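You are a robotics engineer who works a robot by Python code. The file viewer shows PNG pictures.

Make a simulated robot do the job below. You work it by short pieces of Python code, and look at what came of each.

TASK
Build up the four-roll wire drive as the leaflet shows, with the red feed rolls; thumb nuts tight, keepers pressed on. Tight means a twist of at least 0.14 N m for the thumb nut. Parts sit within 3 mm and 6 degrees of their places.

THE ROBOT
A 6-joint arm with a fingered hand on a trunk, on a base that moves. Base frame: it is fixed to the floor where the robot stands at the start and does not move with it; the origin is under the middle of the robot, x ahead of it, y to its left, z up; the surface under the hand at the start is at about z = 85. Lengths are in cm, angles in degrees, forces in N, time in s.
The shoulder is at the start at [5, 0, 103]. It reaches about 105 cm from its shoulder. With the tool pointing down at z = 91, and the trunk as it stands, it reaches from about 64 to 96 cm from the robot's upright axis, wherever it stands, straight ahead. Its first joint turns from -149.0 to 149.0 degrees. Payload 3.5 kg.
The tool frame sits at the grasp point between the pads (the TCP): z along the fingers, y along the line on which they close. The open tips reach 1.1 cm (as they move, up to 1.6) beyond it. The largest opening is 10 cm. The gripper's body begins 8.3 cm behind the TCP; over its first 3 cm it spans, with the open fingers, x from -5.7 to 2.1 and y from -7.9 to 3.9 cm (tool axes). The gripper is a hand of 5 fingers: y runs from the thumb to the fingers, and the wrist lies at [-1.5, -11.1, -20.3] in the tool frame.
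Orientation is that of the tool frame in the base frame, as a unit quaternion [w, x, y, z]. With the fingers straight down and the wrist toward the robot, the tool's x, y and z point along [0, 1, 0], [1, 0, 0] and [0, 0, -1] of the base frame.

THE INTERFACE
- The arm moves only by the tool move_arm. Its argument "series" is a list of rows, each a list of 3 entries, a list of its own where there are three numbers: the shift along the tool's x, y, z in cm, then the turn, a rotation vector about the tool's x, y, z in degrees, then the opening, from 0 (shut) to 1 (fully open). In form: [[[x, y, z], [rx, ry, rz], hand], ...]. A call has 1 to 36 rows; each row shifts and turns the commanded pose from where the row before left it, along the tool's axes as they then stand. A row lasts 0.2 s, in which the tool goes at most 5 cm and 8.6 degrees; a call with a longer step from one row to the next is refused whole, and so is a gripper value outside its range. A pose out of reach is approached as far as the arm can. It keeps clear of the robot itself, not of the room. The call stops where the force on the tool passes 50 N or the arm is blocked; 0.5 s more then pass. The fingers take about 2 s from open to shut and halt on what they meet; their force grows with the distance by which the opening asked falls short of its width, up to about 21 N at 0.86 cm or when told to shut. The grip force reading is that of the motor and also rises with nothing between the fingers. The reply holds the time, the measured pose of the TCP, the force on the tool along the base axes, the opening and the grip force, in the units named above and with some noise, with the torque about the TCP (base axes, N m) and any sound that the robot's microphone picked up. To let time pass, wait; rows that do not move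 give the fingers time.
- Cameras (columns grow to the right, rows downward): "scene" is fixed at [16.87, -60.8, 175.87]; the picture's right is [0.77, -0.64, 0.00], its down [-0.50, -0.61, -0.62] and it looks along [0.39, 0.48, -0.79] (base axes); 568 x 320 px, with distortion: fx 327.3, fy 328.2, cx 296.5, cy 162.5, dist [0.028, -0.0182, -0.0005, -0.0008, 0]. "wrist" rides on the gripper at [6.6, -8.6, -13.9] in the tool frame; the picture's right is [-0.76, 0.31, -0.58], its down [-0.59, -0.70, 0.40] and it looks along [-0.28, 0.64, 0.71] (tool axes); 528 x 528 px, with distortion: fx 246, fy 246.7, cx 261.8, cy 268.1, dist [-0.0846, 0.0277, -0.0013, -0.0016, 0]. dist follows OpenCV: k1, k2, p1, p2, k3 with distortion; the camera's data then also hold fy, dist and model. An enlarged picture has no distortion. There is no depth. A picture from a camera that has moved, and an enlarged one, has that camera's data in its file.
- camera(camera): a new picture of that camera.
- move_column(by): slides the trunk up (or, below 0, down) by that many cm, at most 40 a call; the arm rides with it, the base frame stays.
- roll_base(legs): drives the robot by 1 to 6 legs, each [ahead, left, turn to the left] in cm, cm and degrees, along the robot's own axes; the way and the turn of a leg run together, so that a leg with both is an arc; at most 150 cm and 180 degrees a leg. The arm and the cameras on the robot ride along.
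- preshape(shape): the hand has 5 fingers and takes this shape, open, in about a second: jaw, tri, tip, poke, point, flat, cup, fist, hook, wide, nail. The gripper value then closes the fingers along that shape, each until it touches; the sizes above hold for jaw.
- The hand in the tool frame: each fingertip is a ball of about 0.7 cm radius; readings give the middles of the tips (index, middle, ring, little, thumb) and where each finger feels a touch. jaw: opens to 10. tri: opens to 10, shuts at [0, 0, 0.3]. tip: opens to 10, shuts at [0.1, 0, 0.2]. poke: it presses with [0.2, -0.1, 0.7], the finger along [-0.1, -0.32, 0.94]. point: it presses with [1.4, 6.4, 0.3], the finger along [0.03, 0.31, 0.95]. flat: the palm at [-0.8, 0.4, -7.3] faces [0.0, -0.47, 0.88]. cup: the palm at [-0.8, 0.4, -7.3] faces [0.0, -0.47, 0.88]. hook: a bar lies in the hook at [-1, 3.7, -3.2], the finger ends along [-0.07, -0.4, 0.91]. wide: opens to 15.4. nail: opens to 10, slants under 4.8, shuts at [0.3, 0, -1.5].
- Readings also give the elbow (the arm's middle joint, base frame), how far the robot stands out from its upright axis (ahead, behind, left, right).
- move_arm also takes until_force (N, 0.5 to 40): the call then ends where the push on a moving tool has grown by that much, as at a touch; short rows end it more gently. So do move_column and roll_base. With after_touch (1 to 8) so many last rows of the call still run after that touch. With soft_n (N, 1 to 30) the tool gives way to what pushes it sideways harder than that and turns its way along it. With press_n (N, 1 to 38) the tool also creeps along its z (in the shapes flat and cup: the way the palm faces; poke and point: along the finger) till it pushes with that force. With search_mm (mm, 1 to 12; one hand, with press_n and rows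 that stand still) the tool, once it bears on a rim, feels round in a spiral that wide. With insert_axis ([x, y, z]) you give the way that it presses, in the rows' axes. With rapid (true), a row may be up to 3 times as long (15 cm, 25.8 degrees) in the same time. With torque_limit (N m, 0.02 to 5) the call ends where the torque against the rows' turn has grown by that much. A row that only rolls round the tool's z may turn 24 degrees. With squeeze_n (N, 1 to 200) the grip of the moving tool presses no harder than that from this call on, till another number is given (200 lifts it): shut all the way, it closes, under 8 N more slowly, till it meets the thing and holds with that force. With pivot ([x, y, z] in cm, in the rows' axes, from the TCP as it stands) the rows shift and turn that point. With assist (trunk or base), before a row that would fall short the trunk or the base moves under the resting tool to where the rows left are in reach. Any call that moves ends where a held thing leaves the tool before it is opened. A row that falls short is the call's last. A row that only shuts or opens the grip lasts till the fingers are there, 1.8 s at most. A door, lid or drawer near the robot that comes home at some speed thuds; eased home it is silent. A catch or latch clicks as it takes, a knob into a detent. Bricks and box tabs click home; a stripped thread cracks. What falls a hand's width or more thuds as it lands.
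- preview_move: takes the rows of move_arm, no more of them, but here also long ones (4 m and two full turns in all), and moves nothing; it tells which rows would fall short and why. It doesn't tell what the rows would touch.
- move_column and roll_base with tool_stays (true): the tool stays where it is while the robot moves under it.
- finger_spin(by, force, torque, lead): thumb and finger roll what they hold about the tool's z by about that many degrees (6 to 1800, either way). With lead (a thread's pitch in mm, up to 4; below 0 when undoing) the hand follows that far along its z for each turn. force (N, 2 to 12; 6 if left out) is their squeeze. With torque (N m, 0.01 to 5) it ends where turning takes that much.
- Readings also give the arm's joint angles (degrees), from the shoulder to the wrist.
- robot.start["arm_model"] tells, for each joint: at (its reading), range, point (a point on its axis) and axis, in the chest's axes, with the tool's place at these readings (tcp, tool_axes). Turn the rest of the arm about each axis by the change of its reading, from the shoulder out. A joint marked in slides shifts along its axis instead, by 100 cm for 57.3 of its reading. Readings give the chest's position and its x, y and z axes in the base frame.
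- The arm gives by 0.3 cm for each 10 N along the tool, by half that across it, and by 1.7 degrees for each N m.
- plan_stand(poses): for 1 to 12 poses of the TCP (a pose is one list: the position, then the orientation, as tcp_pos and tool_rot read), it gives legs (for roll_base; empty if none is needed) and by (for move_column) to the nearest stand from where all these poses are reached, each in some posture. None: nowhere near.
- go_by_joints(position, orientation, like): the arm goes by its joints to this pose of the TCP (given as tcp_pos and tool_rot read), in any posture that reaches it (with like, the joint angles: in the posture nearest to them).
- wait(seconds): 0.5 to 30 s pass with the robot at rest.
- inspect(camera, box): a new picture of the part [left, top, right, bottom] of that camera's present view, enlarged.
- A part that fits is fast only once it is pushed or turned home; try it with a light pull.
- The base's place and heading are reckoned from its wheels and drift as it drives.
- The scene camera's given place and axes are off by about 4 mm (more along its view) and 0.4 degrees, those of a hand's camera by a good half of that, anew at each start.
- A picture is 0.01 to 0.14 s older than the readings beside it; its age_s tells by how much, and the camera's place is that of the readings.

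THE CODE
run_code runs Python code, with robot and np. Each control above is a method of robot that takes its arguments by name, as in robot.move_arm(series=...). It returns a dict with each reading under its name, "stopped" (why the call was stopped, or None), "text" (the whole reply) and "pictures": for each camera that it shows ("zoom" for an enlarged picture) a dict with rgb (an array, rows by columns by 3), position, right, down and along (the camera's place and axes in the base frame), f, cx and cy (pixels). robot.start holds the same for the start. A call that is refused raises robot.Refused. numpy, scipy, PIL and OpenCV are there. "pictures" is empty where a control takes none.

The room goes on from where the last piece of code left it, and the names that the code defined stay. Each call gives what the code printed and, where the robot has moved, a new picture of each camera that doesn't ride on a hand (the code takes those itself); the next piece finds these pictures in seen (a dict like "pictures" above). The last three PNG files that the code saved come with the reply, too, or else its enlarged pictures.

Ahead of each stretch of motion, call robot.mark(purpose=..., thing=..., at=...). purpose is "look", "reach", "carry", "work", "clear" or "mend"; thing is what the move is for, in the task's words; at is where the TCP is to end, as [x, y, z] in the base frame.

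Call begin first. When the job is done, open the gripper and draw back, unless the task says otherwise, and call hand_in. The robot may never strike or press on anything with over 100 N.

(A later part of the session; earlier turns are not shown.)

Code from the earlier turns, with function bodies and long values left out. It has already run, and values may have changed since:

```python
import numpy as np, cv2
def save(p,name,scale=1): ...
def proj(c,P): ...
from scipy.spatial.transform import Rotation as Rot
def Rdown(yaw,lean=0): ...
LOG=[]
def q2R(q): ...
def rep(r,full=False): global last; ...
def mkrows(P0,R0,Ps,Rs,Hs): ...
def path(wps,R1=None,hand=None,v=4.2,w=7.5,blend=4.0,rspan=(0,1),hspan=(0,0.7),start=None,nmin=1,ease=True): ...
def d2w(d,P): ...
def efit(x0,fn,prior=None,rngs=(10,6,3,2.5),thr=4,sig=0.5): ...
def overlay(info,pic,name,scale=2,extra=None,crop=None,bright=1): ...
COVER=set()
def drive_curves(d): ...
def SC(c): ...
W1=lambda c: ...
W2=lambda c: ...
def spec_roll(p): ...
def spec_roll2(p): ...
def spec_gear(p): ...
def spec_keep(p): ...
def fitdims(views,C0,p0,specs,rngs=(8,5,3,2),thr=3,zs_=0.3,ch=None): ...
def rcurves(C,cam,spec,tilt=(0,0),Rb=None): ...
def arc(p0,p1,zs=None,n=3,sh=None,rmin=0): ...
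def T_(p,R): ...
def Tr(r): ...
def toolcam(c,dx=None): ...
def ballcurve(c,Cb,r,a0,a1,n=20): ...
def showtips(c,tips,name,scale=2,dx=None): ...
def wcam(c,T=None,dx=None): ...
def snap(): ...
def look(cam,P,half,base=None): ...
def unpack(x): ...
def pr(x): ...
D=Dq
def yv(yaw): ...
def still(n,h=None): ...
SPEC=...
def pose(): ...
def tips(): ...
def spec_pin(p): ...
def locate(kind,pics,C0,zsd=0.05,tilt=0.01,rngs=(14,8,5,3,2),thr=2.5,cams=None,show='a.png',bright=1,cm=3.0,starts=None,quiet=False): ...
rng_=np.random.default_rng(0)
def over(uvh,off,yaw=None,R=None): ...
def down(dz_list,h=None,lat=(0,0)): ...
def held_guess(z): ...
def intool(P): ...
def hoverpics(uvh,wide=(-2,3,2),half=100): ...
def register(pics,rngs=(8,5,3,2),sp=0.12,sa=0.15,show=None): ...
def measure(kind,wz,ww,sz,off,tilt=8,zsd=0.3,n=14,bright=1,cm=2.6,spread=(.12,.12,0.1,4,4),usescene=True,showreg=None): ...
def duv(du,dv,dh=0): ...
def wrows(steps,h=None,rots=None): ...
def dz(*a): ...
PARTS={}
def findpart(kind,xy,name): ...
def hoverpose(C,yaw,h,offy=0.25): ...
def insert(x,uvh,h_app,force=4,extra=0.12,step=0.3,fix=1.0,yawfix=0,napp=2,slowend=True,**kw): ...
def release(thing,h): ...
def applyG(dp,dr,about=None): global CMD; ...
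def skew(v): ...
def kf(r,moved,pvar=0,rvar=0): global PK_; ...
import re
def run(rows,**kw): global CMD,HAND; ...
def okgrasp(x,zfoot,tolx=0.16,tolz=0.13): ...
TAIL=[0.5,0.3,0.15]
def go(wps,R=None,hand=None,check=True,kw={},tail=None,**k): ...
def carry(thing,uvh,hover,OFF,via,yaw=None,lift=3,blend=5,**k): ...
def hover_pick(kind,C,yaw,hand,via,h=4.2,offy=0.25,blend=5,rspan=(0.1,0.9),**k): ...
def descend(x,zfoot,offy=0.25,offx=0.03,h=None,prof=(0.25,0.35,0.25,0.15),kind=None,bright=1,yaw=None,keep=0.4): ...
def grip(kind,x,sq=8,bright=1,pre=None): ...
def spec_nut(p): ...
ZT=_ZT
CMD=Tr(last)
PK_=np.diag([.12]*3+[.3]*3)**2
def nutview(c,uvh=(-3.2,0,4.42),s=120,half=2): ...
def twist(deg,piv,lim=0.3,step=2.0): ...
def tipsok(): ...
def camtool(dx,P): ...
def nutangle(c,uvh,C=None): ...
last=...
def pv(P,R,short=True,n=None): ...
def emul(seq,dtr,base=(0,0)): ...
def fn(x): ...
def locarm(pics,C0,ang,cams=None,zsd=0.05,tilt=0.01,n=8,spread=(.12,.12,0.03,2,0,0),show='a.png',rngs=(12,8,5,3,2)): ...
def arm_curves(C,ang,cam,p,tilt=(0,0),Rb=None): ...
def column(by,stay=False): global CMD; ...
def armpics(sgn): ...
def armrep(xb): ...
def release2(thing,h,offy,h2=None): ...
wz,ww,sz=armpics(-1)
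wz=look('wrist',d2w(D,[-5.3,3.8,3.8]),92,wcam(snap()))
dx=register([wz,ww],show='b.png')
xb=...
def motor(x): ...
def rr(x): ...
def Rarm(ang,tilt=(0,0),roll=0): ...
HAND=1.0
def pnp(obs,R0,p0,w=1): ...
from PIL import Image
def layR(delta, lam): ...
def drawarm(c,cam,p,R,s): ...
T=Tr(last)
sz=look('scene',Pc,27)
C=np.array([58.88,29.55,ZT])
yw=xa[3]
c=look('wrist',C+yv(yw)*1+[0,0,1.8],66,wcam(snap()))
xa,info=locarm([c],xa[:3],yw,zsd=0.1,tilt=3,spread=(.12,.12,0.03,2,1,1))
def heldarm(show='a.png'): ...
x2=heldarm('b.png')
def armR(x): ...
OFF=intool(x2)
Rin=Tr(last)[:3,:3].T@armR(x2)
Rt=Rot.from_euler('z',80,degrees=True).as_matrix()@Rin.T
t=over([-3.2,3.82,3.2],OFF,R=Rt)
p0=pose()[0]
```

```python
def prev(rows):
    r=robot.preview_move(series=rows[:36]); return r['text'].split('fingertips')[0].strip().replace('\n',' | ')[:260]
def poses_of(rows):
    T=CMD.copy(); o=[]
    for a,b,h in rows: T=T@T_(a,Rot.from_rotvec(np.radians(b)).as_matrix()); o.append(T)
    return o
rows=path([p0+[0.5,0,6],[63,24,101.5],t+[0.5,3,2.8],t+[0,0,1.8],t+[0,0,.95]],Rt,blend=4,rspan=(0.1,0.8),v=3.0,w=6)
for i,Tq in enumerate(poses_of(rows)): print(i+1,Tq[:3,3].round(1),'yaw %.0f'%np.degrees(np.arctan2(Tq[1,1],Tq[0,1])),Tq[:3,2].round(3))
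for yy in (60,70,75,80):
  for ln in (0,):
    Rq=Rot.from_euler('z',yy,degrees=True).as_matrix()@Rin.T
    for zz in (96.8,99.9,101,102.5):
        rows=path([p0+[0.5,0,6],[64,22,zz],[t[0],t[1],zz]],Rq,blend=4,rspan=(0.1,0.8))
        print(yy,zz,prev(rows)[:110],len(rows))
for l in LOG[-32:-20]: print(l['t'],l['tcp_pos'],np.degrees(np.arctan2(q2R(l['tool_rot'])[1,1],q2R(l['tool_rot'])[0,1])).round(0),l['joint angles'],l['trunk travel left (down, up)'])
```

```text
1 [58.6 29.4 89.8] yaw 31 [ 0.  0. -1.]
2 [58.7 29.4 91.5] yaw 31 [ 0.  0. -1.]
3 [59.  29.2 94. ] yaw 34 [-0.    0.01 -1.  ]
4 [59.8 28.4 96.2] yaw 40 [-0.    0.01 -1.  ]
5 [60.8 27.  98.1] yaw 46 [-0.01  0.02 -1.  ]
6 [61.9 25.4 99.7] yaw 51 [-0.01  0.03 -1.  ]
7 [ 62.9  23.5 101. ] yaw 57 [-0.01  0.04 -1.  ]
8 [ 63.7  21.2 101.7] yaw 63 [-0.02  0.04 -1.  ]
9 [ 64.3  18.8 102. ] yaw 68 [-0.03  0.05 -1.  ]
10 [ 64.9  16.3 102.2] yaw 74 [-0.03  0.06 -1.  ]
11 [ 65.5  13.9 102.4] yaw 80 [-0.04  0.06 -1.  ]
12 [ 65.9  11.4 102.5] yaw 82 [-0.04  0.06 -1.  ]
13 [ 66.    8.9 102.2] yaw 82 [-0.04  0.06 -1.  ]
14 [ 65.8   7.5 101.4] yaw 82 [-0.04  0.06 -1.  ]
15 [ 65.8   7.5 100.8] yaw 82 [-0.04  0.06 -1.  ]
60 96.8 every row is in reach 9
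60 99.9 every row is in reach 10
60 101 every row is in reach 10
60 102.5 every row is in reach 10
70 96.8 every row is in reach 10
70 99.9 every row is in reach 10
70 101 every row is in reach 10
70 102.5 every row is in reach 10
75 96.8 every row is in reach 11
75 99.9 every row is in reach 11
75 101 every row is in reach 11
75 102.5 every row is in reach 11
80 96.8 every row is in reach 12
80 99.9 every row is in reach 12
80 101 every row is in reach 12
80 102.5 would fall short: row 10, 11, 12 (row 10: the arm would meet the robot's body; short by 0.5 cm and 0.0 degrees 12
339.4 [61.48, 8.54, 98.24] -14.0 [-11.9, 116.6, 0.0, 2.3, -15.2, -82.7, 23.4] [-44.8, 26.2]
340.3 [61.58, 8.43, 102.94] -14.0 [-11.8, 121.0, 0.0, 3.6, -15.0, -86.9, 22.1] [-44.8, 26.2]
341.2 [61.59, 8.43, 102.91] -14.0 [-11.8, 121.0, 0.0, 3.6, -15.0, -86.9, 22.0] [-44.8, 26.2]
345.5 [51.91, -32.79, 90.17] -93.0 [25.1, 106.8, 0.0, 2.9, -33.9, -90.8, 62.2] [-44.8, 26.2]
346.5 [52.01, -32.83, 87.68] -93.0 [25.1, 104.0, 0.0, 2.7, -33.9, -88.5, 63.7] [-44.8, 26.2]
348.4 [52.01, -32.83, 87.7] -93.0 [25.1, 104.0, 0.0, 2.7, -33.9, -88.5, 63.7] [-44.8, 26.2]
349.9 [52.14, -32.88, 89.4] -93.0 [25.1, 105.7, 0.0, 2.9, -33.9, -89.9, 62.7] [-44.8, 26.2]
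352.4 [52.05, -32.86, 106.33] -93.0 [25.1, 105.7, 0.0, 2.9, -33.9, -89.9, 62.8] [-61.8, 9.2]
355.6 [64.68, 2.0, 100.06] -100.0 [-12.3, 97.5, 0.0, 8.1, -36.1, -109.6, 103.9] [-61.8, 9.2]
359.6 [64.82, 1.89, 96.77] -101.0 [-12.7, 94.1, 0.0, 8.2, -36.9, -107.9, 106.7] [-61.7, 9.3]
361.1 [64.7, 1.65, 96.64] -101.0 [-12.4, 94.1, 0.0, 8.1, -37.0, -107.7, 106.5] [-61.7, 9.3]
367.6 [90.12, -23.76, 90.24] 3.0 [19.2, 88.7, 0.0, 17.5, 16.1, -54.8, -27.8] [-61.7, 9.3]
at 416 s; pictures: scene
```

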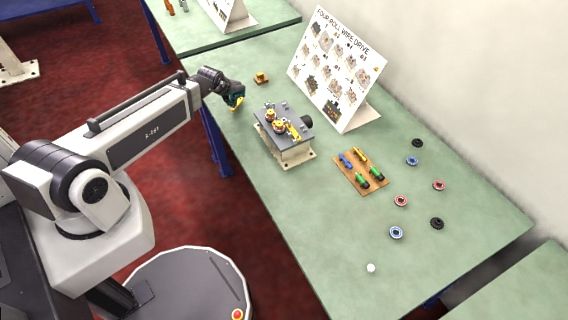

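```python
go([p0+[0.5,0,6.5],[64.5,23,100.9],[66.6,13,100.9],t+[0,0,0.8],t],Rt,blend=4,rspan=(0.1,0.85),tail=[0.3,0.15],v=3.0,w=6); tips()
wz,ww,sz=armpics(-1)
dx=register([wz,ww])
T=Tr(last); xb,info=locarm([wz,sz],(T@np.r_[OFF,1])[:3],80,cams=[wcam(wz,dx=dx),SC(sz)],zsd=0.3,tilt=5,n=12,spread=(.12,.12,0.08,3,2,2)); armrep(xb); print('in tool',intool(xb))
```

```text
t419.1 tcp [65.72  7.46 99.96] yaw 81.7 z_ax [-0.036, 0.063, -0.997] F [-0.3 -0.5 -0.3] w 0.0 gf 5.4 stop: None
   > touch: [[0.58, 0.66, 0.25], [-0.25, 0.26, 0.1], -, -, [0.06, -0.08, 0.26]]
   > joints allow a turn about the tool's z of: [200.0, -50.0]
   read-cmd [-0.08 -0.01  0.09] [-0.01 -0.38  0.1 ]
tips [0.9, 1.04, 0.34] [-0.86, 0.23, 0.3] [-0.02, -0.69, 0.14]
reg [ 0.02 -0.02  0.07 -0.16 -0.02 -0.12] 290 290 med 0.16
arm [65.54  7.8  97.22] dir 82.43 tilt [-0.81  0.23] n 131 131 med 0.10 sd [0.01 0.02 0.02 0.06 0.11 0.32]
axle foot [-3.16  3.81  3.21] hole foot [-8.75  3.57  3.12]
in tool [0.11 0.16 2.76]
at 419 s; pictures: scene, a.png
```

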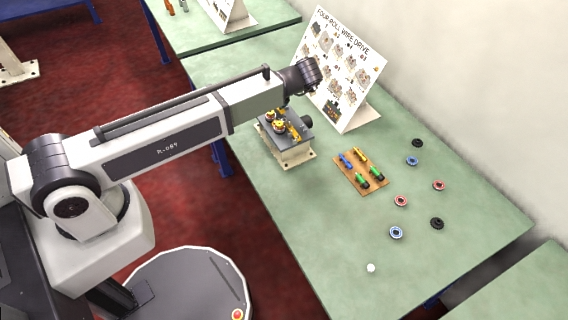

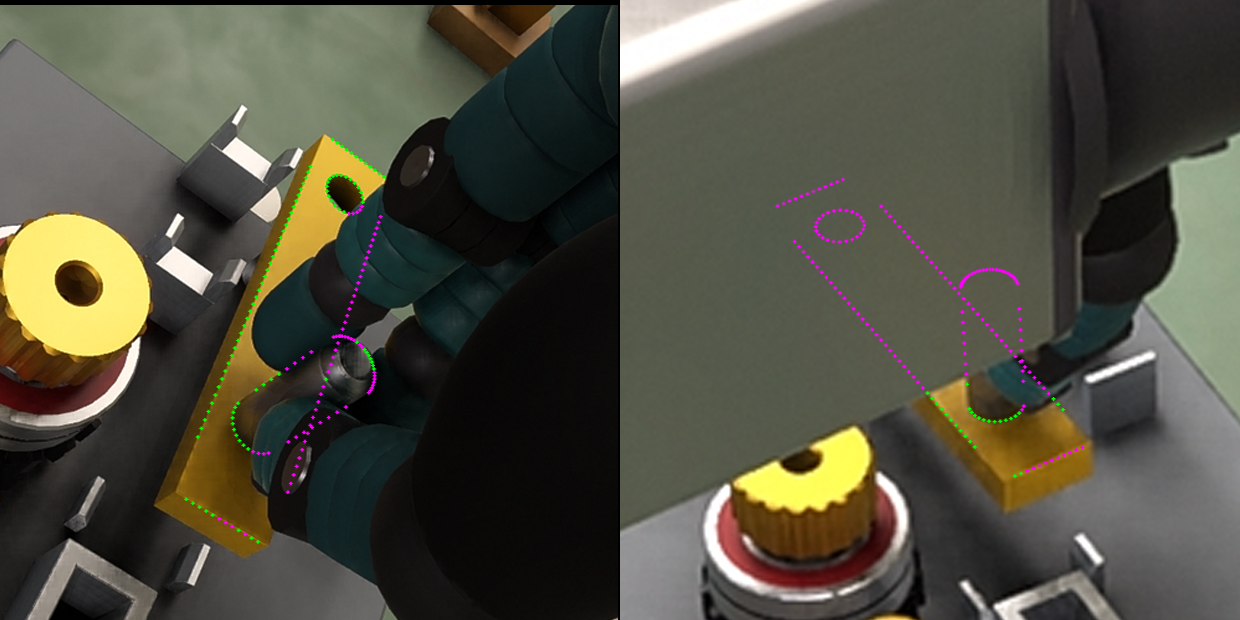

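```python
insert(np.r_[xb[:3],xb[4:6]],[-3.2,3.82,0],2.85,force=3.5,yawfix=D['yaw']+90-xb[3],napp=2,step=0.25,extra=0.15)
wz,ww,sz=armpics(-1)
dx=register([wz,ww])
T=Tr(last); xb,info=locarm([wz,sz],(T@np.r_[OFF,1])[:3],80,cams=[wcam(wz,dx=dx),SC(sz)],zsd=0.3,tilt=5,n=12,spread=(.12,.12,0.08,3,2,2)); armrep(xb); print('in tool',intool(xb))
```

```text
t422.1 tcp [65.8   7.43 97.47] yaw 79.5 z_ax [-0.031, 0.077, -0.997] F [ 0.1 -0.4  0.5] w 0.0 gf 6.1 stop: stopped in row 12: the force on the tool changed by as much as was asked; the commanded pose now lies on the row's line, as far along as the tool got
   > touch: [[0.58, 0.66, 0.13], [-0.32, 0.37, -0.04], -, -, [0.1, -0.16, 0.27]]
   > joints allow a turn about the tool's z of: [200.0, -50.0]
   > stopped in row 12: the force on the tool changed by as much as was asked; the commanded pose now lies on the row's line, as far along as the tool got
   read-cmd [ 0.02 -0.03  0.35] [-0.06 -0.21  0.34]
tips [0.9, 1.04, 0.34] [-0.86, 0.23, 0.3] [-0.02, -0.69, 0.14]
foot now about h=0.72 (seat 0.00)
reg [ 0.12 -0.05  0.08 -0.31 -0.06  0.  ] 254 254 med 0.18
arm [65.76  7.8  94.78] dir 81.83 tilt [-1.38  0.35] n 134 134 med 0.20 sd [0.01 0.02 0.02 0.06 0.12 0.37]
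axle foot [-3.2   4.02  0.76] hole foot [-8.8   3.84  0.62]
in tool [-0.01  0.17  2.71]
at 422 s; pictures: scene, a.png
```

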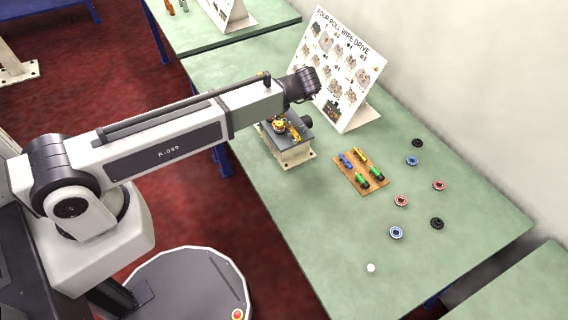

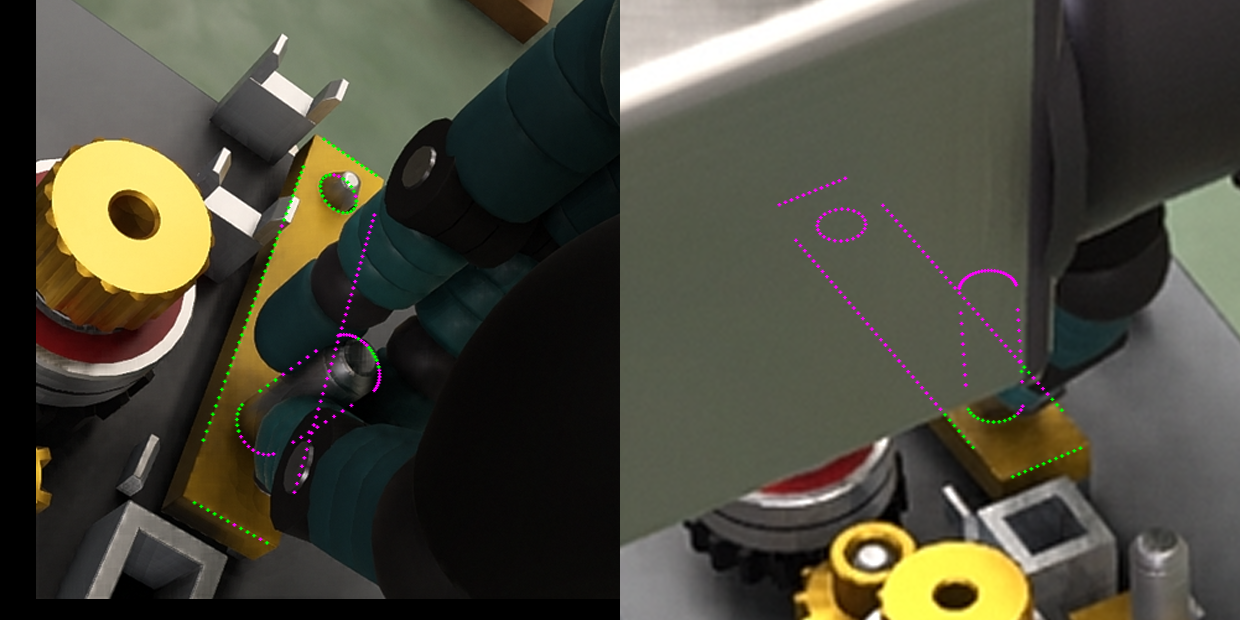

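```python
d=duv(0,-0.24)
steps=[d*0.5+[0,0,0.1],d*0.5]+dz(0.15,0.2,0.2,0.15,0.12,0.1,0.1,0.1)
run(wrows(steps,rots=[[0.4,-0.1,-0.9],[0.4,-0.1,-0.9]]),until_force=3.5); tips()
wz,ww,sz=armpics(-1)
dx=register([wz,ww])
T=Tr(last); xb,info=locarm([wz,sz],(T@np.r_[OFF,1])[:3],80,cams=[wcam(wz,dx=dx),SC(sz)],zsd=0.3,tilt=5,n=12,spread=(.12,.12,0.08,3,2,2)); armrep(xb); print('in tool',intool(xb))
```

```text
t424.7 tcp [65.66  7.38 96.74] yaw 77.5 z_ax [-0.026, 0.091, -0.995] F [ 0.  -0.9  0.8] w 0.18 gf 6.2 stop: stopped in row 10: the force on the tool changed by as much as was asked; the commanded pose now lies on the row's line, as far along as the tool got
   > touch: [[0.58, 0.79, 0.34], [-0.34, 0.37, 0.05], -, -, [0.04, 0.03, 0.42]]
   > joints allow a turn about the tool's z of: [200.0, -60.0]
   > stopped in row 10: the force on the tool changed by as much as was asked; the commanded pose now lies on the row's line, as far along as the tool got
   read-cmd [ 0.11 -0.12  0.29] [-0.11 -0.1   0.14]
tips [0.89, 1.08, 0.28] [-0.86, 0.23, 0.3] [0.11, -0.66, 0.25]
reg [ 0.06 -0.03 -0.01 -0.13  0.02 -0.07] 247 247 med 0.14
arm [65.81  8.15 93.64] dir 80.48 tilt [ 1.38 -0.52] n 107 106 med 0.19 sd [0.02 0.02 0.03 0.08 0.13 0.25]
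axle foot [-3.55  4.01 -0.37] hole foot [-9.15  3.96 -0.23]
in tool [-0.12  0.52  3.15]
at 425 s; pictures: scene, a.png
```

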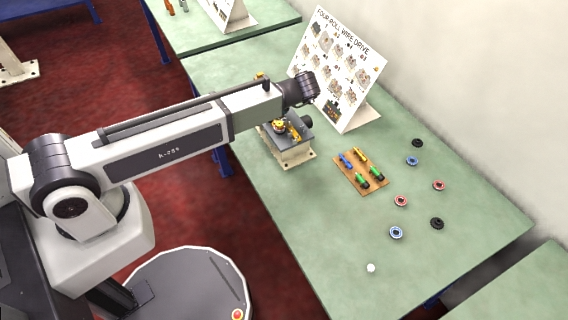

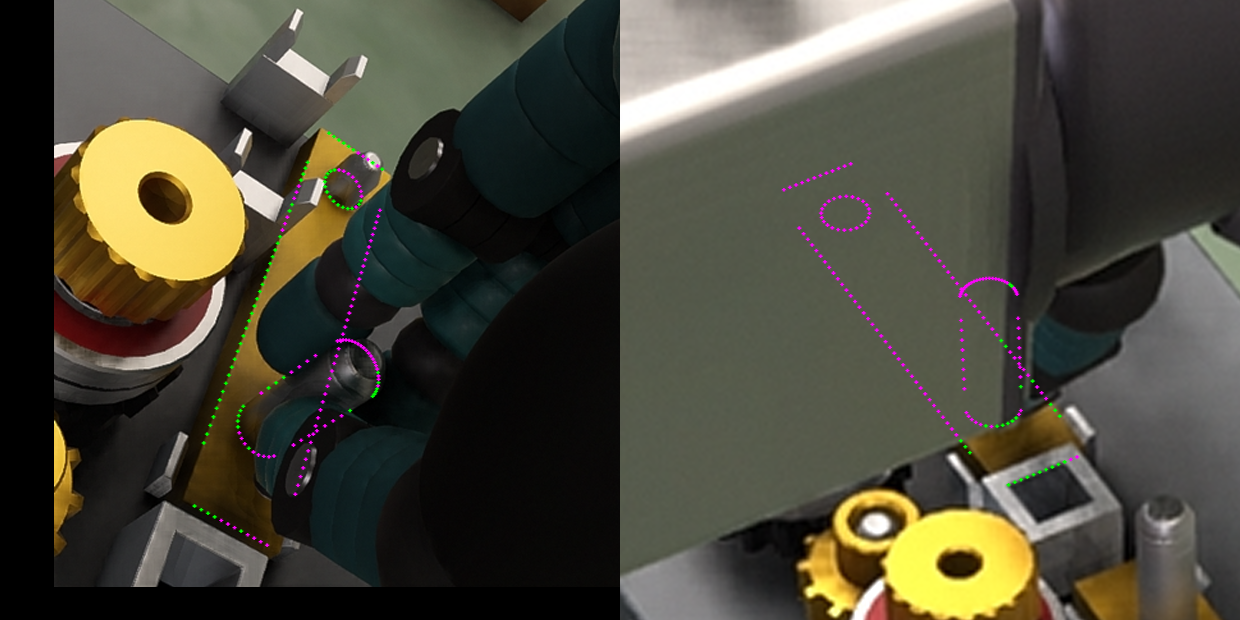

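```python
robot.mark(purpose='clear',thing='yellow arm',at=(pose()[0]+[0,0,4]).tolist())
R=pose()[1]
run([[(R.T@[0,0,0.12]).tolist(),[0,0,0],0.12],[(R.T@[0,0,0.12]+[0,0.12,0]).tolist(),[0,0,0],0.2]]+still(1,0.2)); tips()
COVER.add('armL')
wz,ww,sz=armpics(-1)
dx=register([wz,ww])
xb,info=locarm([wz],d2w(D,[-3.2,3.8,0]),80,cams=[wcam(wz,dx=dx)],zsd=0.1,tilt=2,n=8,spread=(.08,.08,0.03,1,0.5,0.5)); armrep(xb); print('in tool',intool(xb))
for k in SPEC: print(k,SPEC[k])
```

```text
t425.8 tcp [65.72  7.51 96.98] yaw 77.5 z_ax [-0.026, 0.091, -0.995] F [-0.3 -0.4  0.3] w 1.98 gf 0.1 stop: None
   > joints allow a turn about the tool's z of: [200.0, -60.0]
   read-cmd [ 0.12 -0.08 -0.01] [-0.1  -0.1   0.13]
tips [0.88, 2.08, 0.4] [-0.83, 1.4, 0.29] [0.07, -1.56, 0.23]
reg [ 0.05 -0.14  0.02 -0.11  0.06 -0.1 ] 236 236 med 0.14
arm [65.53  7.91 94.07] dir 79.35 tilt [-0.13  0.43] n 96 94 med 0.21 sd [0.01 0.01 0.02 0.09 0.07 0.14]
axle foot [-3.27  3.78  0.06] hole foot [-8.87  3.84  0.04]
in tool [0.14 0.11 2.94]
pinion ([('far', np.float64(0.43991366463310594), np.float64(1.7472308906068028), -1, 80), ('near', np.float64(0.5088277692485872), np.float64(1.8161449952222841), -1, 70), ('near', np.float64(0.7392699868909816), np.float64(1.766144995222284), 1, 70), ('far', np.float64(0.7192699868909815), np.float64(1.796144995222284), 0, 70), ('near', np.float64(1.2113585727389367), np.float64(0.8544157105233219), 1, 100), ('near', np.float64(0.7392699868909816), np.float64(0.8544157105233219), -1, 80)], [1, 0, 0])
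gear ([('top', np.float64(0.5412269765791402), 1.98, -1), ('near', np.float64(0.8944575547042362), 0.82, -1, 80), ('near', np.float64(1.7839596391648243), 0.82, 1, 75), ('near', np.float64(0.7342729063829008), 1.98, 1, 80)], None)
roll ([('top', np.float64(1.5868601411822436), 1.23, -1), ('top', np.float64(1.145710300490944), 1.23, 1)], [0, 1, 0])
gearon ([('near', np.float64(0.8944575547042362), 0.82, -1, 80), ('near', np.float64(1.7839596391648243), 0.82, 1, 75), ('near', np.float64(0.7342729063829008), 1.98, 1, 80)], None)
nut ([('far', np.float64(0.3488045490850236), np.float64(1.5292058002190656), -1, 70), ('near', np.float64(0.3889585584299094), 1.6, -1, 70), ('far', np.float64(1.2094898249953883), 1.6, 1, 85)], [1, 0, -1])
at 426 s; pictures: scene, a.png
```

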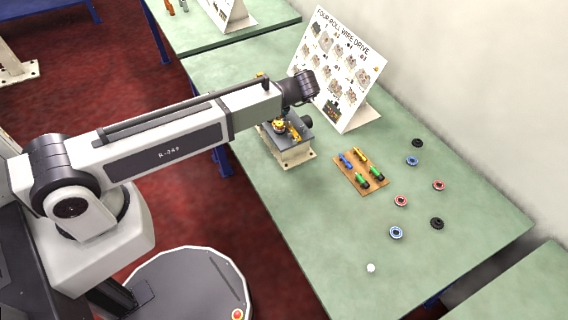

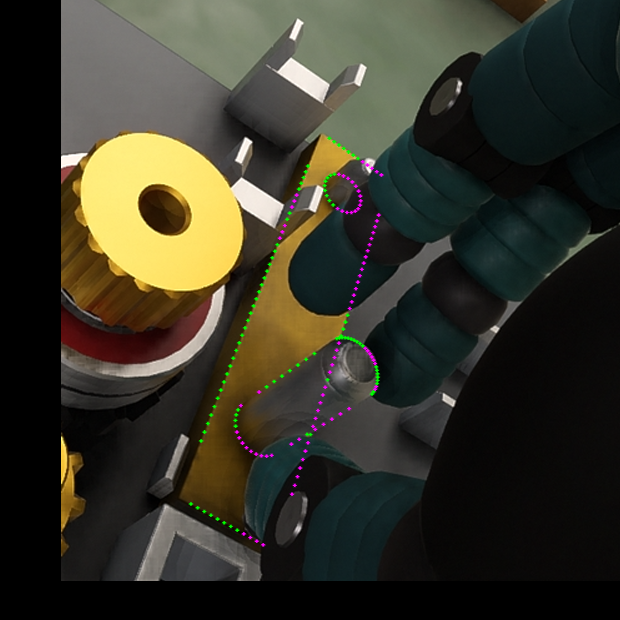

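```python
print(PARTS)
def radial(P,b): return np.degrees(np.arctan2(P[1]-b[1],P[0]-b[0]))
for b in [(6.5,-21),(7,-18)]:
  for dtr in (0,-9,-18,-26):
    print('base',b,'dtr',dtr)
    gD=np.r_[PARTS['gD'][:2],ZT+1.95]; r4=np.r_[PARTS['r4'][:2],ZT+1.1]
    print('  gD',emul([(gD+[0,0,5],radial(gD,b),0),(gD,radial(gD,b),0)],dtr,b)[:150])
    print('  r4',emul([(r4+[0,0,5],radial(r4,b),0),(r4,radial(r4,b),0)],dtr,b)[:150])
    L=d2w(D,[-3.2,3.8,2.75]); Rr=d2w(D,[3.2,3.8,2.75])
    print('  L',emul([(L+[0,0,7],40,0),(L,40,0)],dtr,b)[:150])
    print('  R',emul([(Rr+[0,0,7],-60,0),(Rr,-60,0)],dtr,b)[:150])
```

```text
{'gA': array([ 56.86, -14.58,  85.02]), 'gB': array([ 64.  , -53.58,  85.02]), 'gC': array([ 78.9 , -51.19,  85.02]), 'gD': array([100.57, -27.22,  85.02]), 'r1': array([61.03, 28.58, 85.02]), 'r2': array([59.95, 38.47, 85.02]), 'r3': array([ 76.42, -39.18,  85.02]), 'r4': array([ 90.62, -43.31,  85.02]), 'n1': array([79.09, 19.12, 85.02]), 'n2': array([ 88.13, -16.24,  85.02])}
base (6.5, -21) dtr 0
  gD would fall short: row 1 (row 1: the arm would meet the robot's body; short by 2.1 cm and 1.0 degrees; another posture of the arm reaches the last pose
  r4 would fall short: row 1 (row 1: the arm would meet the robot's body; short by 2.1 cm and 1.0 degrees; another posture of the arm reaches the last pose
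  L would fall short: row 1 (row 1: the arm would meet the robot's body; short by 2.1 cm and 1.0 degrees; another posture of the arm reaches the last pose
  R would fall short: row 1 (row 1: the arm would meet the robot's body; short by 2.1 cm and 1.0 degrees; another posture of the arm reaches the last pose
base (6.5, -21) dtr -9
  gD would fall short: row 1, 2, 3 (row 1: the arm would meet the robot's body; short by 2.1 cm and 1.0 degrees; another posture of the arm reaches the las
  r4 would fall short: row 1, 2, 3 (row 1: the arm would meet the robot's body; short by 2.1 cm and 1.0 degrees; another posture of the arm reaches the las
  L would fall short: row 1, 2, 3 (row 1: the arm would meet the robot's body; short by 2.1 cm and 1.0 degrees; another posture of the arm reaches the las
  R would fall short: row 1, 2, 3 (row 1: the arm would meet the robot's body; short by 2.1 cm and 1.0 degrees; another posture of the arm reaches the las
base (6.5, -21) dtr -18
  gD would fall short: row 1, 2, 3, 4 (row 1: the arm would meet the robot's body; short by 2.1 cm and 1.0 degrees; another posture of the arm reaches the 
  r4 would fall short: row 1, 2, 3, 4 (row 1: the arm would meet the robot's body; short by 2.1 cm and 1.0 degrees; another posture of the arm reaches the 
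  L would fall short: row 1, 2, 3, 4 (row 1: the arm would meet the robot's body; short by 2.1 cm and 1.0 degrees; another posture of the arm reaches the 
  R would fall short: row 1, 2, 3, 4 (row 1: the arm would meet the robot's body; short by 2.1 cm and 1.0 degrees; another posture of the arm reaches the 
base (6.5, -21) dtr -26
  gD would fall short: row 1, 2, 3, 4, 5 (row 1: the arm would meet the robot's body; short by 2.1 cm and 1.0 degrees; another posture of the arm reaches t
  r4 would fall short: row 1, 2, 3, 4, 5 (row 1: the arm would meet the robot's body; short by 2.1 cm and 1.0 degrees; another posture of the arm reaches t
  L would fall short: row 1, 2, 3, 4, 5 (row 1: the arm would meet the robot's body; short by 2.1 cm and 1.0 degrees; another posture of the arm reaches t
  R would fall short: row 1, 2, 3, 4, 5 (row 1: the arm would meet the robot's body; short by 2.1 cm and 1.0 degrees; another posture of the arm reaches t
base (7, -18) dtr 0
  gD would fall short: row 1 (row 1: the arm would meet the robot's body; short by 2.1 cm and 1.0 degrees; another posture of the arm reaches the last pose
  r4 would fall short: row 1 (row 1: the arm would meet the robot's body; short by 2.1 cm and 1.0 degrees; another posture of the arm reaches the last pose
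  L would fall short: row 1 (row 1: the arm would meet the robot's body; short by 2.1 cm and 1.0 degrees; another posture of the arm reaches the last pose
  R would fall short: row 1 (row 1: the arm would meet the robot's body; short by 2.1 cm and 1.0 degrees; another posture of the arm reaches the last pose
base (7, -18) dtr -9
  gD would fall short: row 1, 2, 3 (row 1: the arm would meet the robot's body; short by 2.1 cm and 1.0 degrees; another posture of the arm reaches the las
  r4 would fall short: row 1, 2, 3 (row 1: the arm would meet the robot's body; short by 2.1 cm and 1.0 degrees; another posture of the arm reaches the las
  L would fall short: row 1, 2, 3 (row 1: the arm would meet the robot's body; short by 2.1 cm and 1.0 degrees; another posture of the arm reaches the las
  R would fall short: row 1, 2, 3 (row 1: the arm would meet the robot's body; short by 2.1 cm and 1.0 degrees; another posture of the arm reaches the las
base (7, -18) dtr -18
  gD would fall short: row 1, 2, 3, 4 (row 1: the arm would meet the robot's body; short by 2.1 cm and 1.0 degrees; another posture of the arm reaches the 
  r4 would fall short: row 1, 2, 3, 4 (row 1: the arm would meet the robot's body; short by 2.1 cm and 1.0 degrees; another posture of the arm reaches the 
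  L would fall short: row 1, 2, 3, 4, 5 (row 1: the arm would meet the robot's body; short by 2.1 cm and 1.0 degrees; another posture of the arm reaches t
  R would fall short: row 1, 2, 3, 4 (row 1: the arm would meet the robot's body; short by 2.1 cm and 1.0 degrees; another posture of the arm reaches the 
base (7, -18) dtr -26
  gD would fall short: row 1, 2, 3, 4, 5 (row 1: the arm would meet the robot's body; short by 2.1 cm and 1.0 degrees; another posture of the arm reaches t
  r4 would fall short: row 1, 2, 3, 4, 5 (row 1: the arm would meet the robot's body; short by 2.1 cm and 1.0 degrees; another posture of the arm reaches t
  L would fall short: row 1, 2, 3, 4, 5 (row 1: the arm would meet the robot's body; short by 2.1 cm and 1.0 degrees; another posture of the arm reaches t
  R would fall short: row 1, 2, 3, 4, 5 (row 1: the arm would meet the robot's body; short by 2.1 cm and 1.0 degrees; another posture of the arm reaches t
at 426 s; pictures: scene
```

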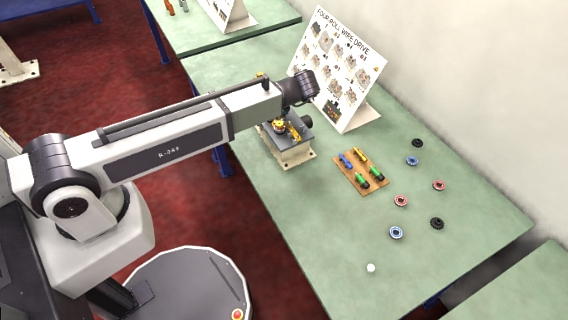

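```python
def feas(seq,dtr=0,base=(0,0),full=False):
    "seq of (P,yaw,lean) in the room; base: shift from the present stand; dtr: trunk change"
    P0,R0=pose(); sh=np.array([base[0],base[1],dtr],float); Ps=[];Rs=[];lab=[]
    y0=np.degrees(np.arctan2(R0[1,1],R0[0,1])); b0=np.array(last['robot x, y, heading'][:2])
    P1=np.array(seq[0][0],float)-sh; a=radial(P1,b0); a0=radial(P0,b0); zc=last['chest position'][2]
    Ps.append(np.r_[b0+76*yv(a0)[:2],zc-24]);Rs.append(Rdown(y0+(a0-y0)*0.5));lab.append('s')
    pprev=np.r_[b0+78*yv(a)[:2],P1[2]]; Ps.append(pprev);Rs.append(Rdown(a));lab.append('s'); yprev=a;lprev=0
    for k,(P,yw,ln) in enumerate(seq):
        P=np.array(P,float)-sh; n=max(1,int(np.ceil(abs(yw-yprev)/30)))
        for i in range(1,n+1):
            f=i/n; Ps.append(pprev+(P-pprev)*f); Rs.append(Rdown(yprev+(yw-yprev)*f,lprev+(ln-lprev)*f)); lab.append('%d@%.0f'%(k,yprev+(yw-yprev)*f))
        pprev,yprev,lprev=P,yw,ln
    t=robot.preview_move(series=mkrows(P0,R0,Ps,Rs,[HAND]*len(Ps)))['text'].split('fingertips')[0].strip().replace('\n',' | ')
    if 'every row is in reach' in t: return 'ok'
    m=re.search(r'short: row ([\d, ]+)',t); L=[lab[int(i)-1] for i in m.group(1).replace(' ','').split(',') if i] if m else []
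    why=re.search(r'\(row \d+: ([^;]*;[^;]*)',t)
    return str(L)+' '+(t if full else (why.group(1)[:80] if why else t[:80]))
for b in [(6.5,-21),(7,-18)]:
  for dtr in (0,-9,-18,-26):
    print('base',b,'dtr',dtr)
    print('  gD',feas([(gD+[0,0,5],radial(gD,b),0),(gD,radial(gD,b),0)],dtr,b))
    print('  r4',feas([(r4+[0,0,5],radial(r4,b),0),(r4,radial(r4,b),0)],dtr,b))
    print('  L',feas([(L+[0,0,7],40,0),(L,40,0)],dtr,b))
    print('  R',feas([(Rr+[0,0,7],-60,0),(Rr,-60,0)],dtr,b))
```

```text
base (6.5, -21) dtr 0
  gD ok
  r4 ok
  L ok
  R ok
base (6.5, -21) dtr -9
  gD ok
  r4 ok
  L ok
  R ok
base (6.5, -21) dtr -18
  gD ok
  r4 ok
  L ok
  R ok
base (6.5, -21) dtr -26
  gD ok
  r4 ok
  L ok
  R ok
base (7, -18) dtr 0
  gD ok
  r4 ok
  L ok
  R ok
base (7, -18) dtr -9
  gD ok
  r4 ok
  L ok
  R ok
base (7, -18) dtr -18
  gD ok
  r4 ok
  L ok
  R ok
base (7, -18) dtr -26
  gD ok
  r4 ok
  L ok
  R ok
at 426 s; pictures: scene
```

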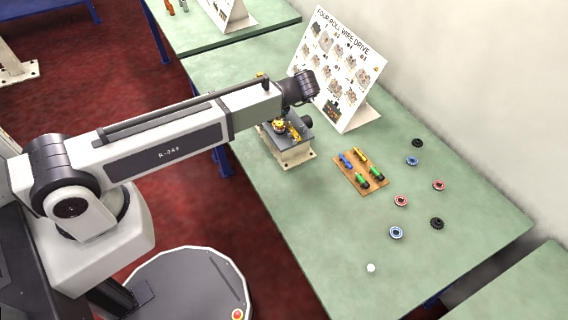

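```python
for b in [(5,-21),(4,-21),(3,-21),(5,-16)]: print(b,feas([(gD+[0,0,6],radial(gD,b),0),(gD,radial(gD,b),0)],0,b),'|',feas([(gD+[0,0,6],radial(gD,b),0),(gD,radial(gD,b),0)],-12,b))
up=np.array([0,0,6.])
later={'k1':([69,22,86.2],30,0),'k2':([53.4,-48,86.2],-90,0),'k2b':([53.4,-48,86.2],40,0),'blue':([74,-17.5,88],-10,0),'blueR':([74,-17.5,88],170,0),'blueR-':([74,-17.5,88],-190,0),'brass':([80,-18.5,88],-10,0),'cg':([78,38.5,88],-10,0),'cg80':([78,38.5,88],80,0),
'gl170':(d2w(D,[-7.9,1.9,2.6]),170,0),'gl170l':(d2w(D,[-7.9,1.9,2.6]),170,15),'gl-10':(d2w(D,[-7.9,1.9,2.6]),-10,0),'gr':(d2w(D,[7.9,1.9,2.6]),-10,0),'gr15':(d2w(D,[7.9,1.9,2.6]),-10,15),'sock':(d2w(D,[0,3.3,3]),-10,0),'sock80':(d2w(D,[0,3.3,3]),80,0),'uL':(d2w(D,[-6.4,8.5,1.2]),80,0),'uR':(d2w(D,[6.4,8.5,1.2]),80,0),'u1':([73,-27,87.5],-10,0)}
for b in [(5.5,-21),(0,0)]:
  for dtr in (0,-26):
    print('base',b,dtr)
    for k,(P,y,l) in later.items(): print('   ',k,feas([(np.array(P)+up,y,l),(np.array(P),y,l)],dtr,b)[:100])
```

```text
(5, -21) ok | ok
(4, -21) ok | ok
(3, -21) ['1@-4'] joint 3 at its end (1 is at the shoulder); short by 5.9 cm and 0.0 degrees | ok
(5, -16) ok | ok
base (5.5, -21) 0
    k1 ok
    k2 ['0@-90', '1@-90'] joint 3 at its end (1 is at the shoulder); short by 5.3 cm and 14.0 degrees
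    k2b ok
    blue ok
    blueR ['0@170', '1@170'] joint 5 at its end (1 is at the shoulder); short by 1.2 cm and 21.0 degrees
    blueR- ['0@-162', '0@-190', '1@-190'] joint 5 at its end (1 is at the shoulder); short by 1.0 cm and 21.0 d
    brass ok
    cg ['0@-10', '1@-10'] joint 3 at its end (1 is at the shoulder); short by 0.6 cm and 2.0 degrees
    cg80 ['0@80', '1@80'] joint 3 at its end (1 is at the shoulder); short by 0.9 cm and 2.0 degrees
    gl170 ['0@170', '1@170'] joint 5 at its end (1 is at the shoulder); short by 0.8 cm and 11.0 degrees
    gl170l ok
    gl-10 ok
    gr ['0@-10', '1@-10'] joint 3 at its end (1 is at the shoulder); short by 4.6 cm and 7.0 degrees
    gr15 ok
    sock ok
    sock80 ok
    uL ok
    uR ok
    u1 ok
base (5.5, -21) -26
    k1 ok
    k2 ['0@-90', '1@-90'] joint 3 at its end (1 is at the shoulder); short by 1.0 cm and 2.0 degrees
    k2b ['0@40', '1@40'] the arm would meet the robot's body; short by 5.0 cm and 16.0 degrees
    blue ok
    blueR ['0@86', '0@114', '0@142', '0@170', '1@170'] the arm would meet the robot's body; short by 1.3 cm an
    blueR- ['0@-107', '0@-135', '0@-162', '0@-190', '1@-190'] joint 5 at its end (1 is at the shoulder); short 
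    brass ok
    cg ['0@-10', '1@-10'] joint 3 at its end (1 is at the shoulder); short by 2.0 cm and 6.0 degrees
    cg80 ['0@80', '1@80'] joint 3 at its end (1 is at the shoulder); short by 2.4 cm and 6.0 degrees
    gl170 ['0@114', '0@142', '0@170', '1@170'] the arm would meet the robot's body; short by 1.8 cm and 24.0 d
    gl170l ['0@114', '0@142', '0@170', '1@170'] the arm would meet the robot's body; short by 1.9 cm and 26.0 d
    gl-10 ok
    gr ok
    gr15 ok
    sock ok
    sock80 ok
    uL ok
    uR ['0@80', '1@80'] the arm would meet the robot's body; short by 1.1 cm and 6.0 degrees
    u1 ok
base (0, 0) 0
    k1 ok
    k2 ok
    k2b ok
    blue ok
    blueR ['0@144', '0@170', '1@170'] joint 3, 5 at its end (1 is at the shoulder); short by 0.0 cm and 18.0 d
    blueR- ['0@-161', '0@-190', '1@-190'] joint 5 at its end (1 is at the shoulder); short by 0.2 cm and 4.0 de
    brass ok
    cg ok
    cg80 ok
    gl170 ['0@144', '0@170', '1@170'] joint 5 at its end (1 is at the shoulder); short by 0.4 cm and 4.0 degre
    gl170l ok
    gl-10 ok
    gr ['0@-10', '1@-10'] joint 3 at its end (1 is at the shoulder); short by 2.9 cm and 1.0 degrees
    gr15 ok
    sock ok
    sock80 ok
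    uL ok
    uR ok
    u1 ok
base (0, 0) -26
    k1 ok
    k2 ok
    k2b ['0@40', '1@40'] the arm would meet the robot's body; short by 1.9 cm and 24.0 degrees
    blue ok
    blueR ['0@65', '0@91', '0@118', '0@144', '0@170', '1@170'] the arm would meet the robot's body; short by 0
    blueR- ['0@-131', '0@-161', '0@-190', '1@-190'] joint 5 at its end (1 is at the shoulder); short by 0.2 cm 
    brass ok
    cg ok
    cg80 ok
    gl170 ['0@91', '0@117', '0@144', '0@170', '1@170'] the arm would meet the robot's body; short by 1.6 cm an
    gl170l ['0@91', '0@117', '0@144', '0@170', '1@170'] the arm would meet the robot's body; short by 1.7 cm an
    gl-10 ok
    gr ok
    gr15 ok
    sock ok
    sock80 ['0@80', '1@80'] the arm would meet the robot's body; short by 3.3 cm and 19.0 degrees
    uL ['0@80', '1@80'] the arm would meet the robot's body; short by 1.3 cm and 14.0 degrees
    uR ['0@80', '1@80'] the arm would meet the robot's body; short by 2.9 cm and 25.0 degrees
    u1 ok
at 426 s; pictures: scene
```

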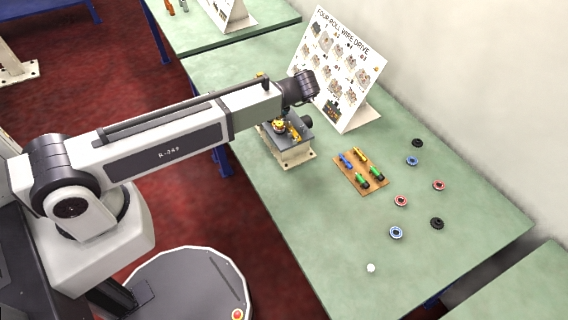

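```python
b=(5.5,-15)
print('gD',feas([(gD+[0,0,6],radial(gD,b),0),(gD,radial(gD,b),0)],0,b))
for y in (-30,-45,-60): print('r4',y,feas([(r4+[0,0,6],y,0),(r4,y,0)],0,b))
gC=np.r_[PARTS['gC'][:2],ZT+1.95]; r3=np.r_[PARTS['r3'][:2],ZT+1.1]
print('gC',feas([(gC+[0,0,6],-60,0),(gC,-60,0)],0,b),'r3',feas([(r3+[0,0,6],30,0),(r3,30,0)],0,b))
print('  L',feas([(L+[0,0,7],40,0),(L,40,0)],0,b),'  R',feas([(Rr+[0,0,7],-60,0),(Rr,-60,0)],0,b))
for k,(P,y,l) in later.items(): print('   ',k,feas([(np.array(P)+up,y,l),(np.array(P),y,l)],0,b)[:100])
```

```text
gD ok
r4 -30 ok
r4 -45 ok
r4 -60 ok
gC ok r3 ok
  L ok   R ok
    k1 ok
    k2 ['0@-90'] joint 3 at its end (1 is at the shoulder); short by 0.8 cm and 2.0 degrees
    k2b ok
    blue ok
    blueR ['0@170', '1@170'] joint 5 at its end (1 is at the shoulder); short by 1.5 cm and 29.0 degrees
    blueR- ['0@-163', '0@-190', '1@-190'] joint 5 at its end (1 is at the shoulder); short by 0.9 cm and 17.0 d
    brass ok
    cg ok
    cg80 ok
    gl170 ['0@170', '1@170'] joint 5 at its end (1 is at the shoulder); short by 1.4 cm and 15.0 degrees
    gl170l ['0@141'] the arm would meet the robot's body; short by 2.6 cm and 31.0 degrees
    gl-10 ok
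    gr ['0@-10', '1@-10'] joint 3 at its end (1 is at the shoulder); short by 6.6 cm and 7.0 degrees
    gr15 ['0@-10', '1@-10'] joint 3 at its end (1 is at the shoulder); short by 1.6 cm and 2.0 degrees
    sock ['0@-10', '1@-10'] joint 3 at its end (1 is at the shoulder); short by 1.1 cm and 2.0 degrees
    sock80 ok
    uL ok
    uR ok
    u1 ok
at 426 s; pictures: scene
```

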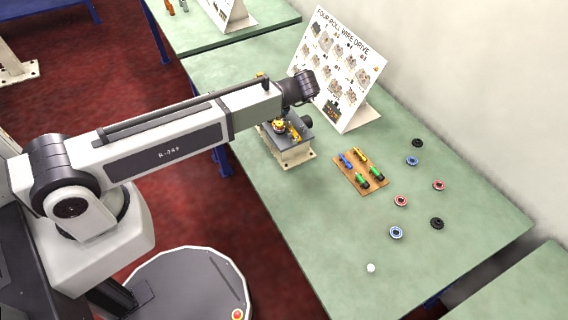

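```python
p0=pose()[0]
robot.mark(purpose='clear',thing='yellow arm',at=[67.5,3.5,103])
go([p0+[0,0,3.2],[67.5,3.5,103]],Rdown(55),hand=0.5,blend=2.5,rspan=(0.3,1),hspan=(0.35,1))
def preshape(s):
    global HAND
    r=rep(robot.preshape(shape=s)); HAND=1.0; return r
def rollb(leg):
    global CMD,PK_
    b0=np.array(last['robot x, y, heading']); r=rep(robot.roll_base(legs=[leg])); b1=np.array(r['robot x, y, heading']); print('base',b0,'->',b1)
    CMD=Tr(r); PK_=np.diag([.15]*3+[.3]*3)**2; return r
robot.mark(purpose='reach',thing='black gear',at=(PARTS['gC']+[0,0,1.95]).tolist())
preshape('tip')
rollb([5,-20,0])
```

```text
t427.7 tcp [ 67.42   3.43 103.06] yaw 54.8 z_ax [0.003, 0.001, -1.0] F [-0.1  0.1 -0.1] w 4.93 gf 0.1 stop: None
   > joints allow a turn about the tool's z of: [170.0, -30.0]
   read-cmd [-0.08 -0.07  0.06] [ 0.07 -0.14 -0.17]
t428.6 tcp [ 67.41   3.44 103.05] yaw 55.1 z_ax [0.003, 0.001, -1.0] F [ 0.1 -0.1  0.3] w 9.97 gf 0.2 stop: None
t430.3 tcp [ 72.21 -16.41 103.09] yaw 55.1 z_ax [0.003, 0.001, -1.0] F [0.5 0.  0.9] w 10.0 gf 0.1 stop: None
base [-0.08 -0.04  0.  ] -> [  4.63 -19.87   0.1 ]
at 430 s; pictures: scene
```

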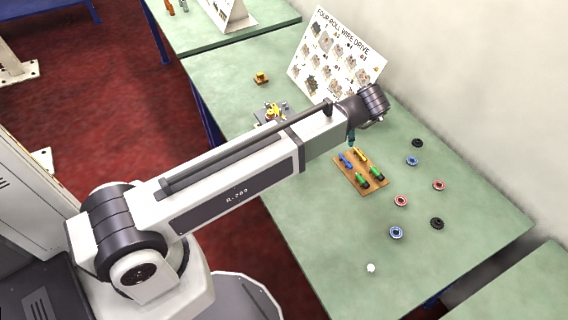

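```python
w=snap(); save(w,'a.png',1.6)
print(proj(wcam(w),d2w(D,[3,3,1])))
```

```text
[114.59 164.47]
at 430 s; pictures: a.png
```

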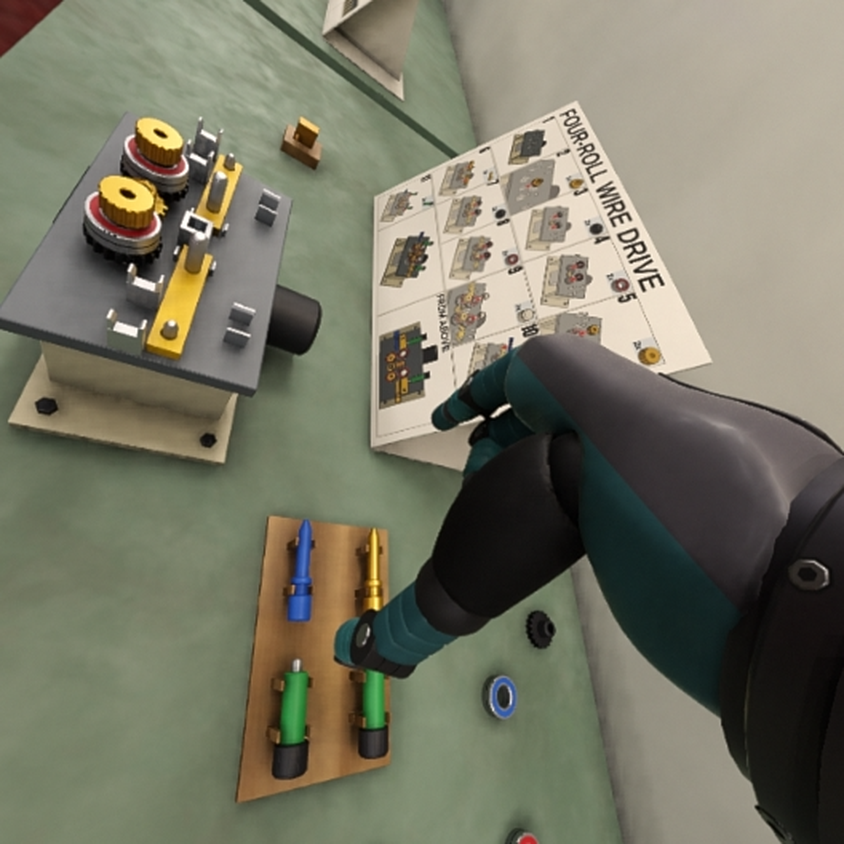

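```python
wb=wcam(w)
zd=look('wrist',d2w(D,[2,3.5,1]),70,wb)
V2={'rack':look('wrist',[76,-22,87],110,wb),'guides':look('wrist',[77,-17.5,87.5],50,wb),'units':look('wrist',[76,-28,87.5],52,wb),'cg':look('wrist',[78,38.5,87.5],44,wb),'drive':zd}
def regdrive(pics,rngs=(14,8,5,3,2),n=10,sp=0.3,show='a.png',sdz=0.1,sdy=0.4):
    def Dx(x):
        d=dict(D); d['x']+=x[0]; d['y']+=x[1]; d['z']+=x[2]; d['yaw']+=x[3]; return d
    def fn(x):
        P,T,pol=drive_curves(Dx(x)); return [(c,wcam(c),P,T,pol,None,min(1,c['f']/900)) for c in pics]
    best=None
    for s in np.vstack([np.zeros(4),rng_.normal(size=(n,4))*[sp,sp,0.02,0.1]]):
        try: x,info=efit(s,fn,lambda x:x/np.array([1,1,sdz,sdy]),rngs,thr=8)
        except Exception: continue
        sc=info['inl']-20*info['med']
        if best is None or sc>best[0]: best=(sc,x,info)
    _,x,info=best; print('drive shift',x,info['n'],info['inl'],'med %.2f'%info['med'],info['sd'])
    if show: Image.fromarray(np.hstack([overlay(info,c,None,1.5) for c in pics])).save(show)
    return x
xo=regdrive([zd])
save(V2['guides'],'b.png',1.5); save(V2['units'],'c.png',1.5)
```

```text
drive shift [-0.23  0.15  0.08  0.11] 223 223 med 0.21 [0.   0.01 0.01 0.02]
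at 430 s; pictures: a.png, b.png, c.png
```

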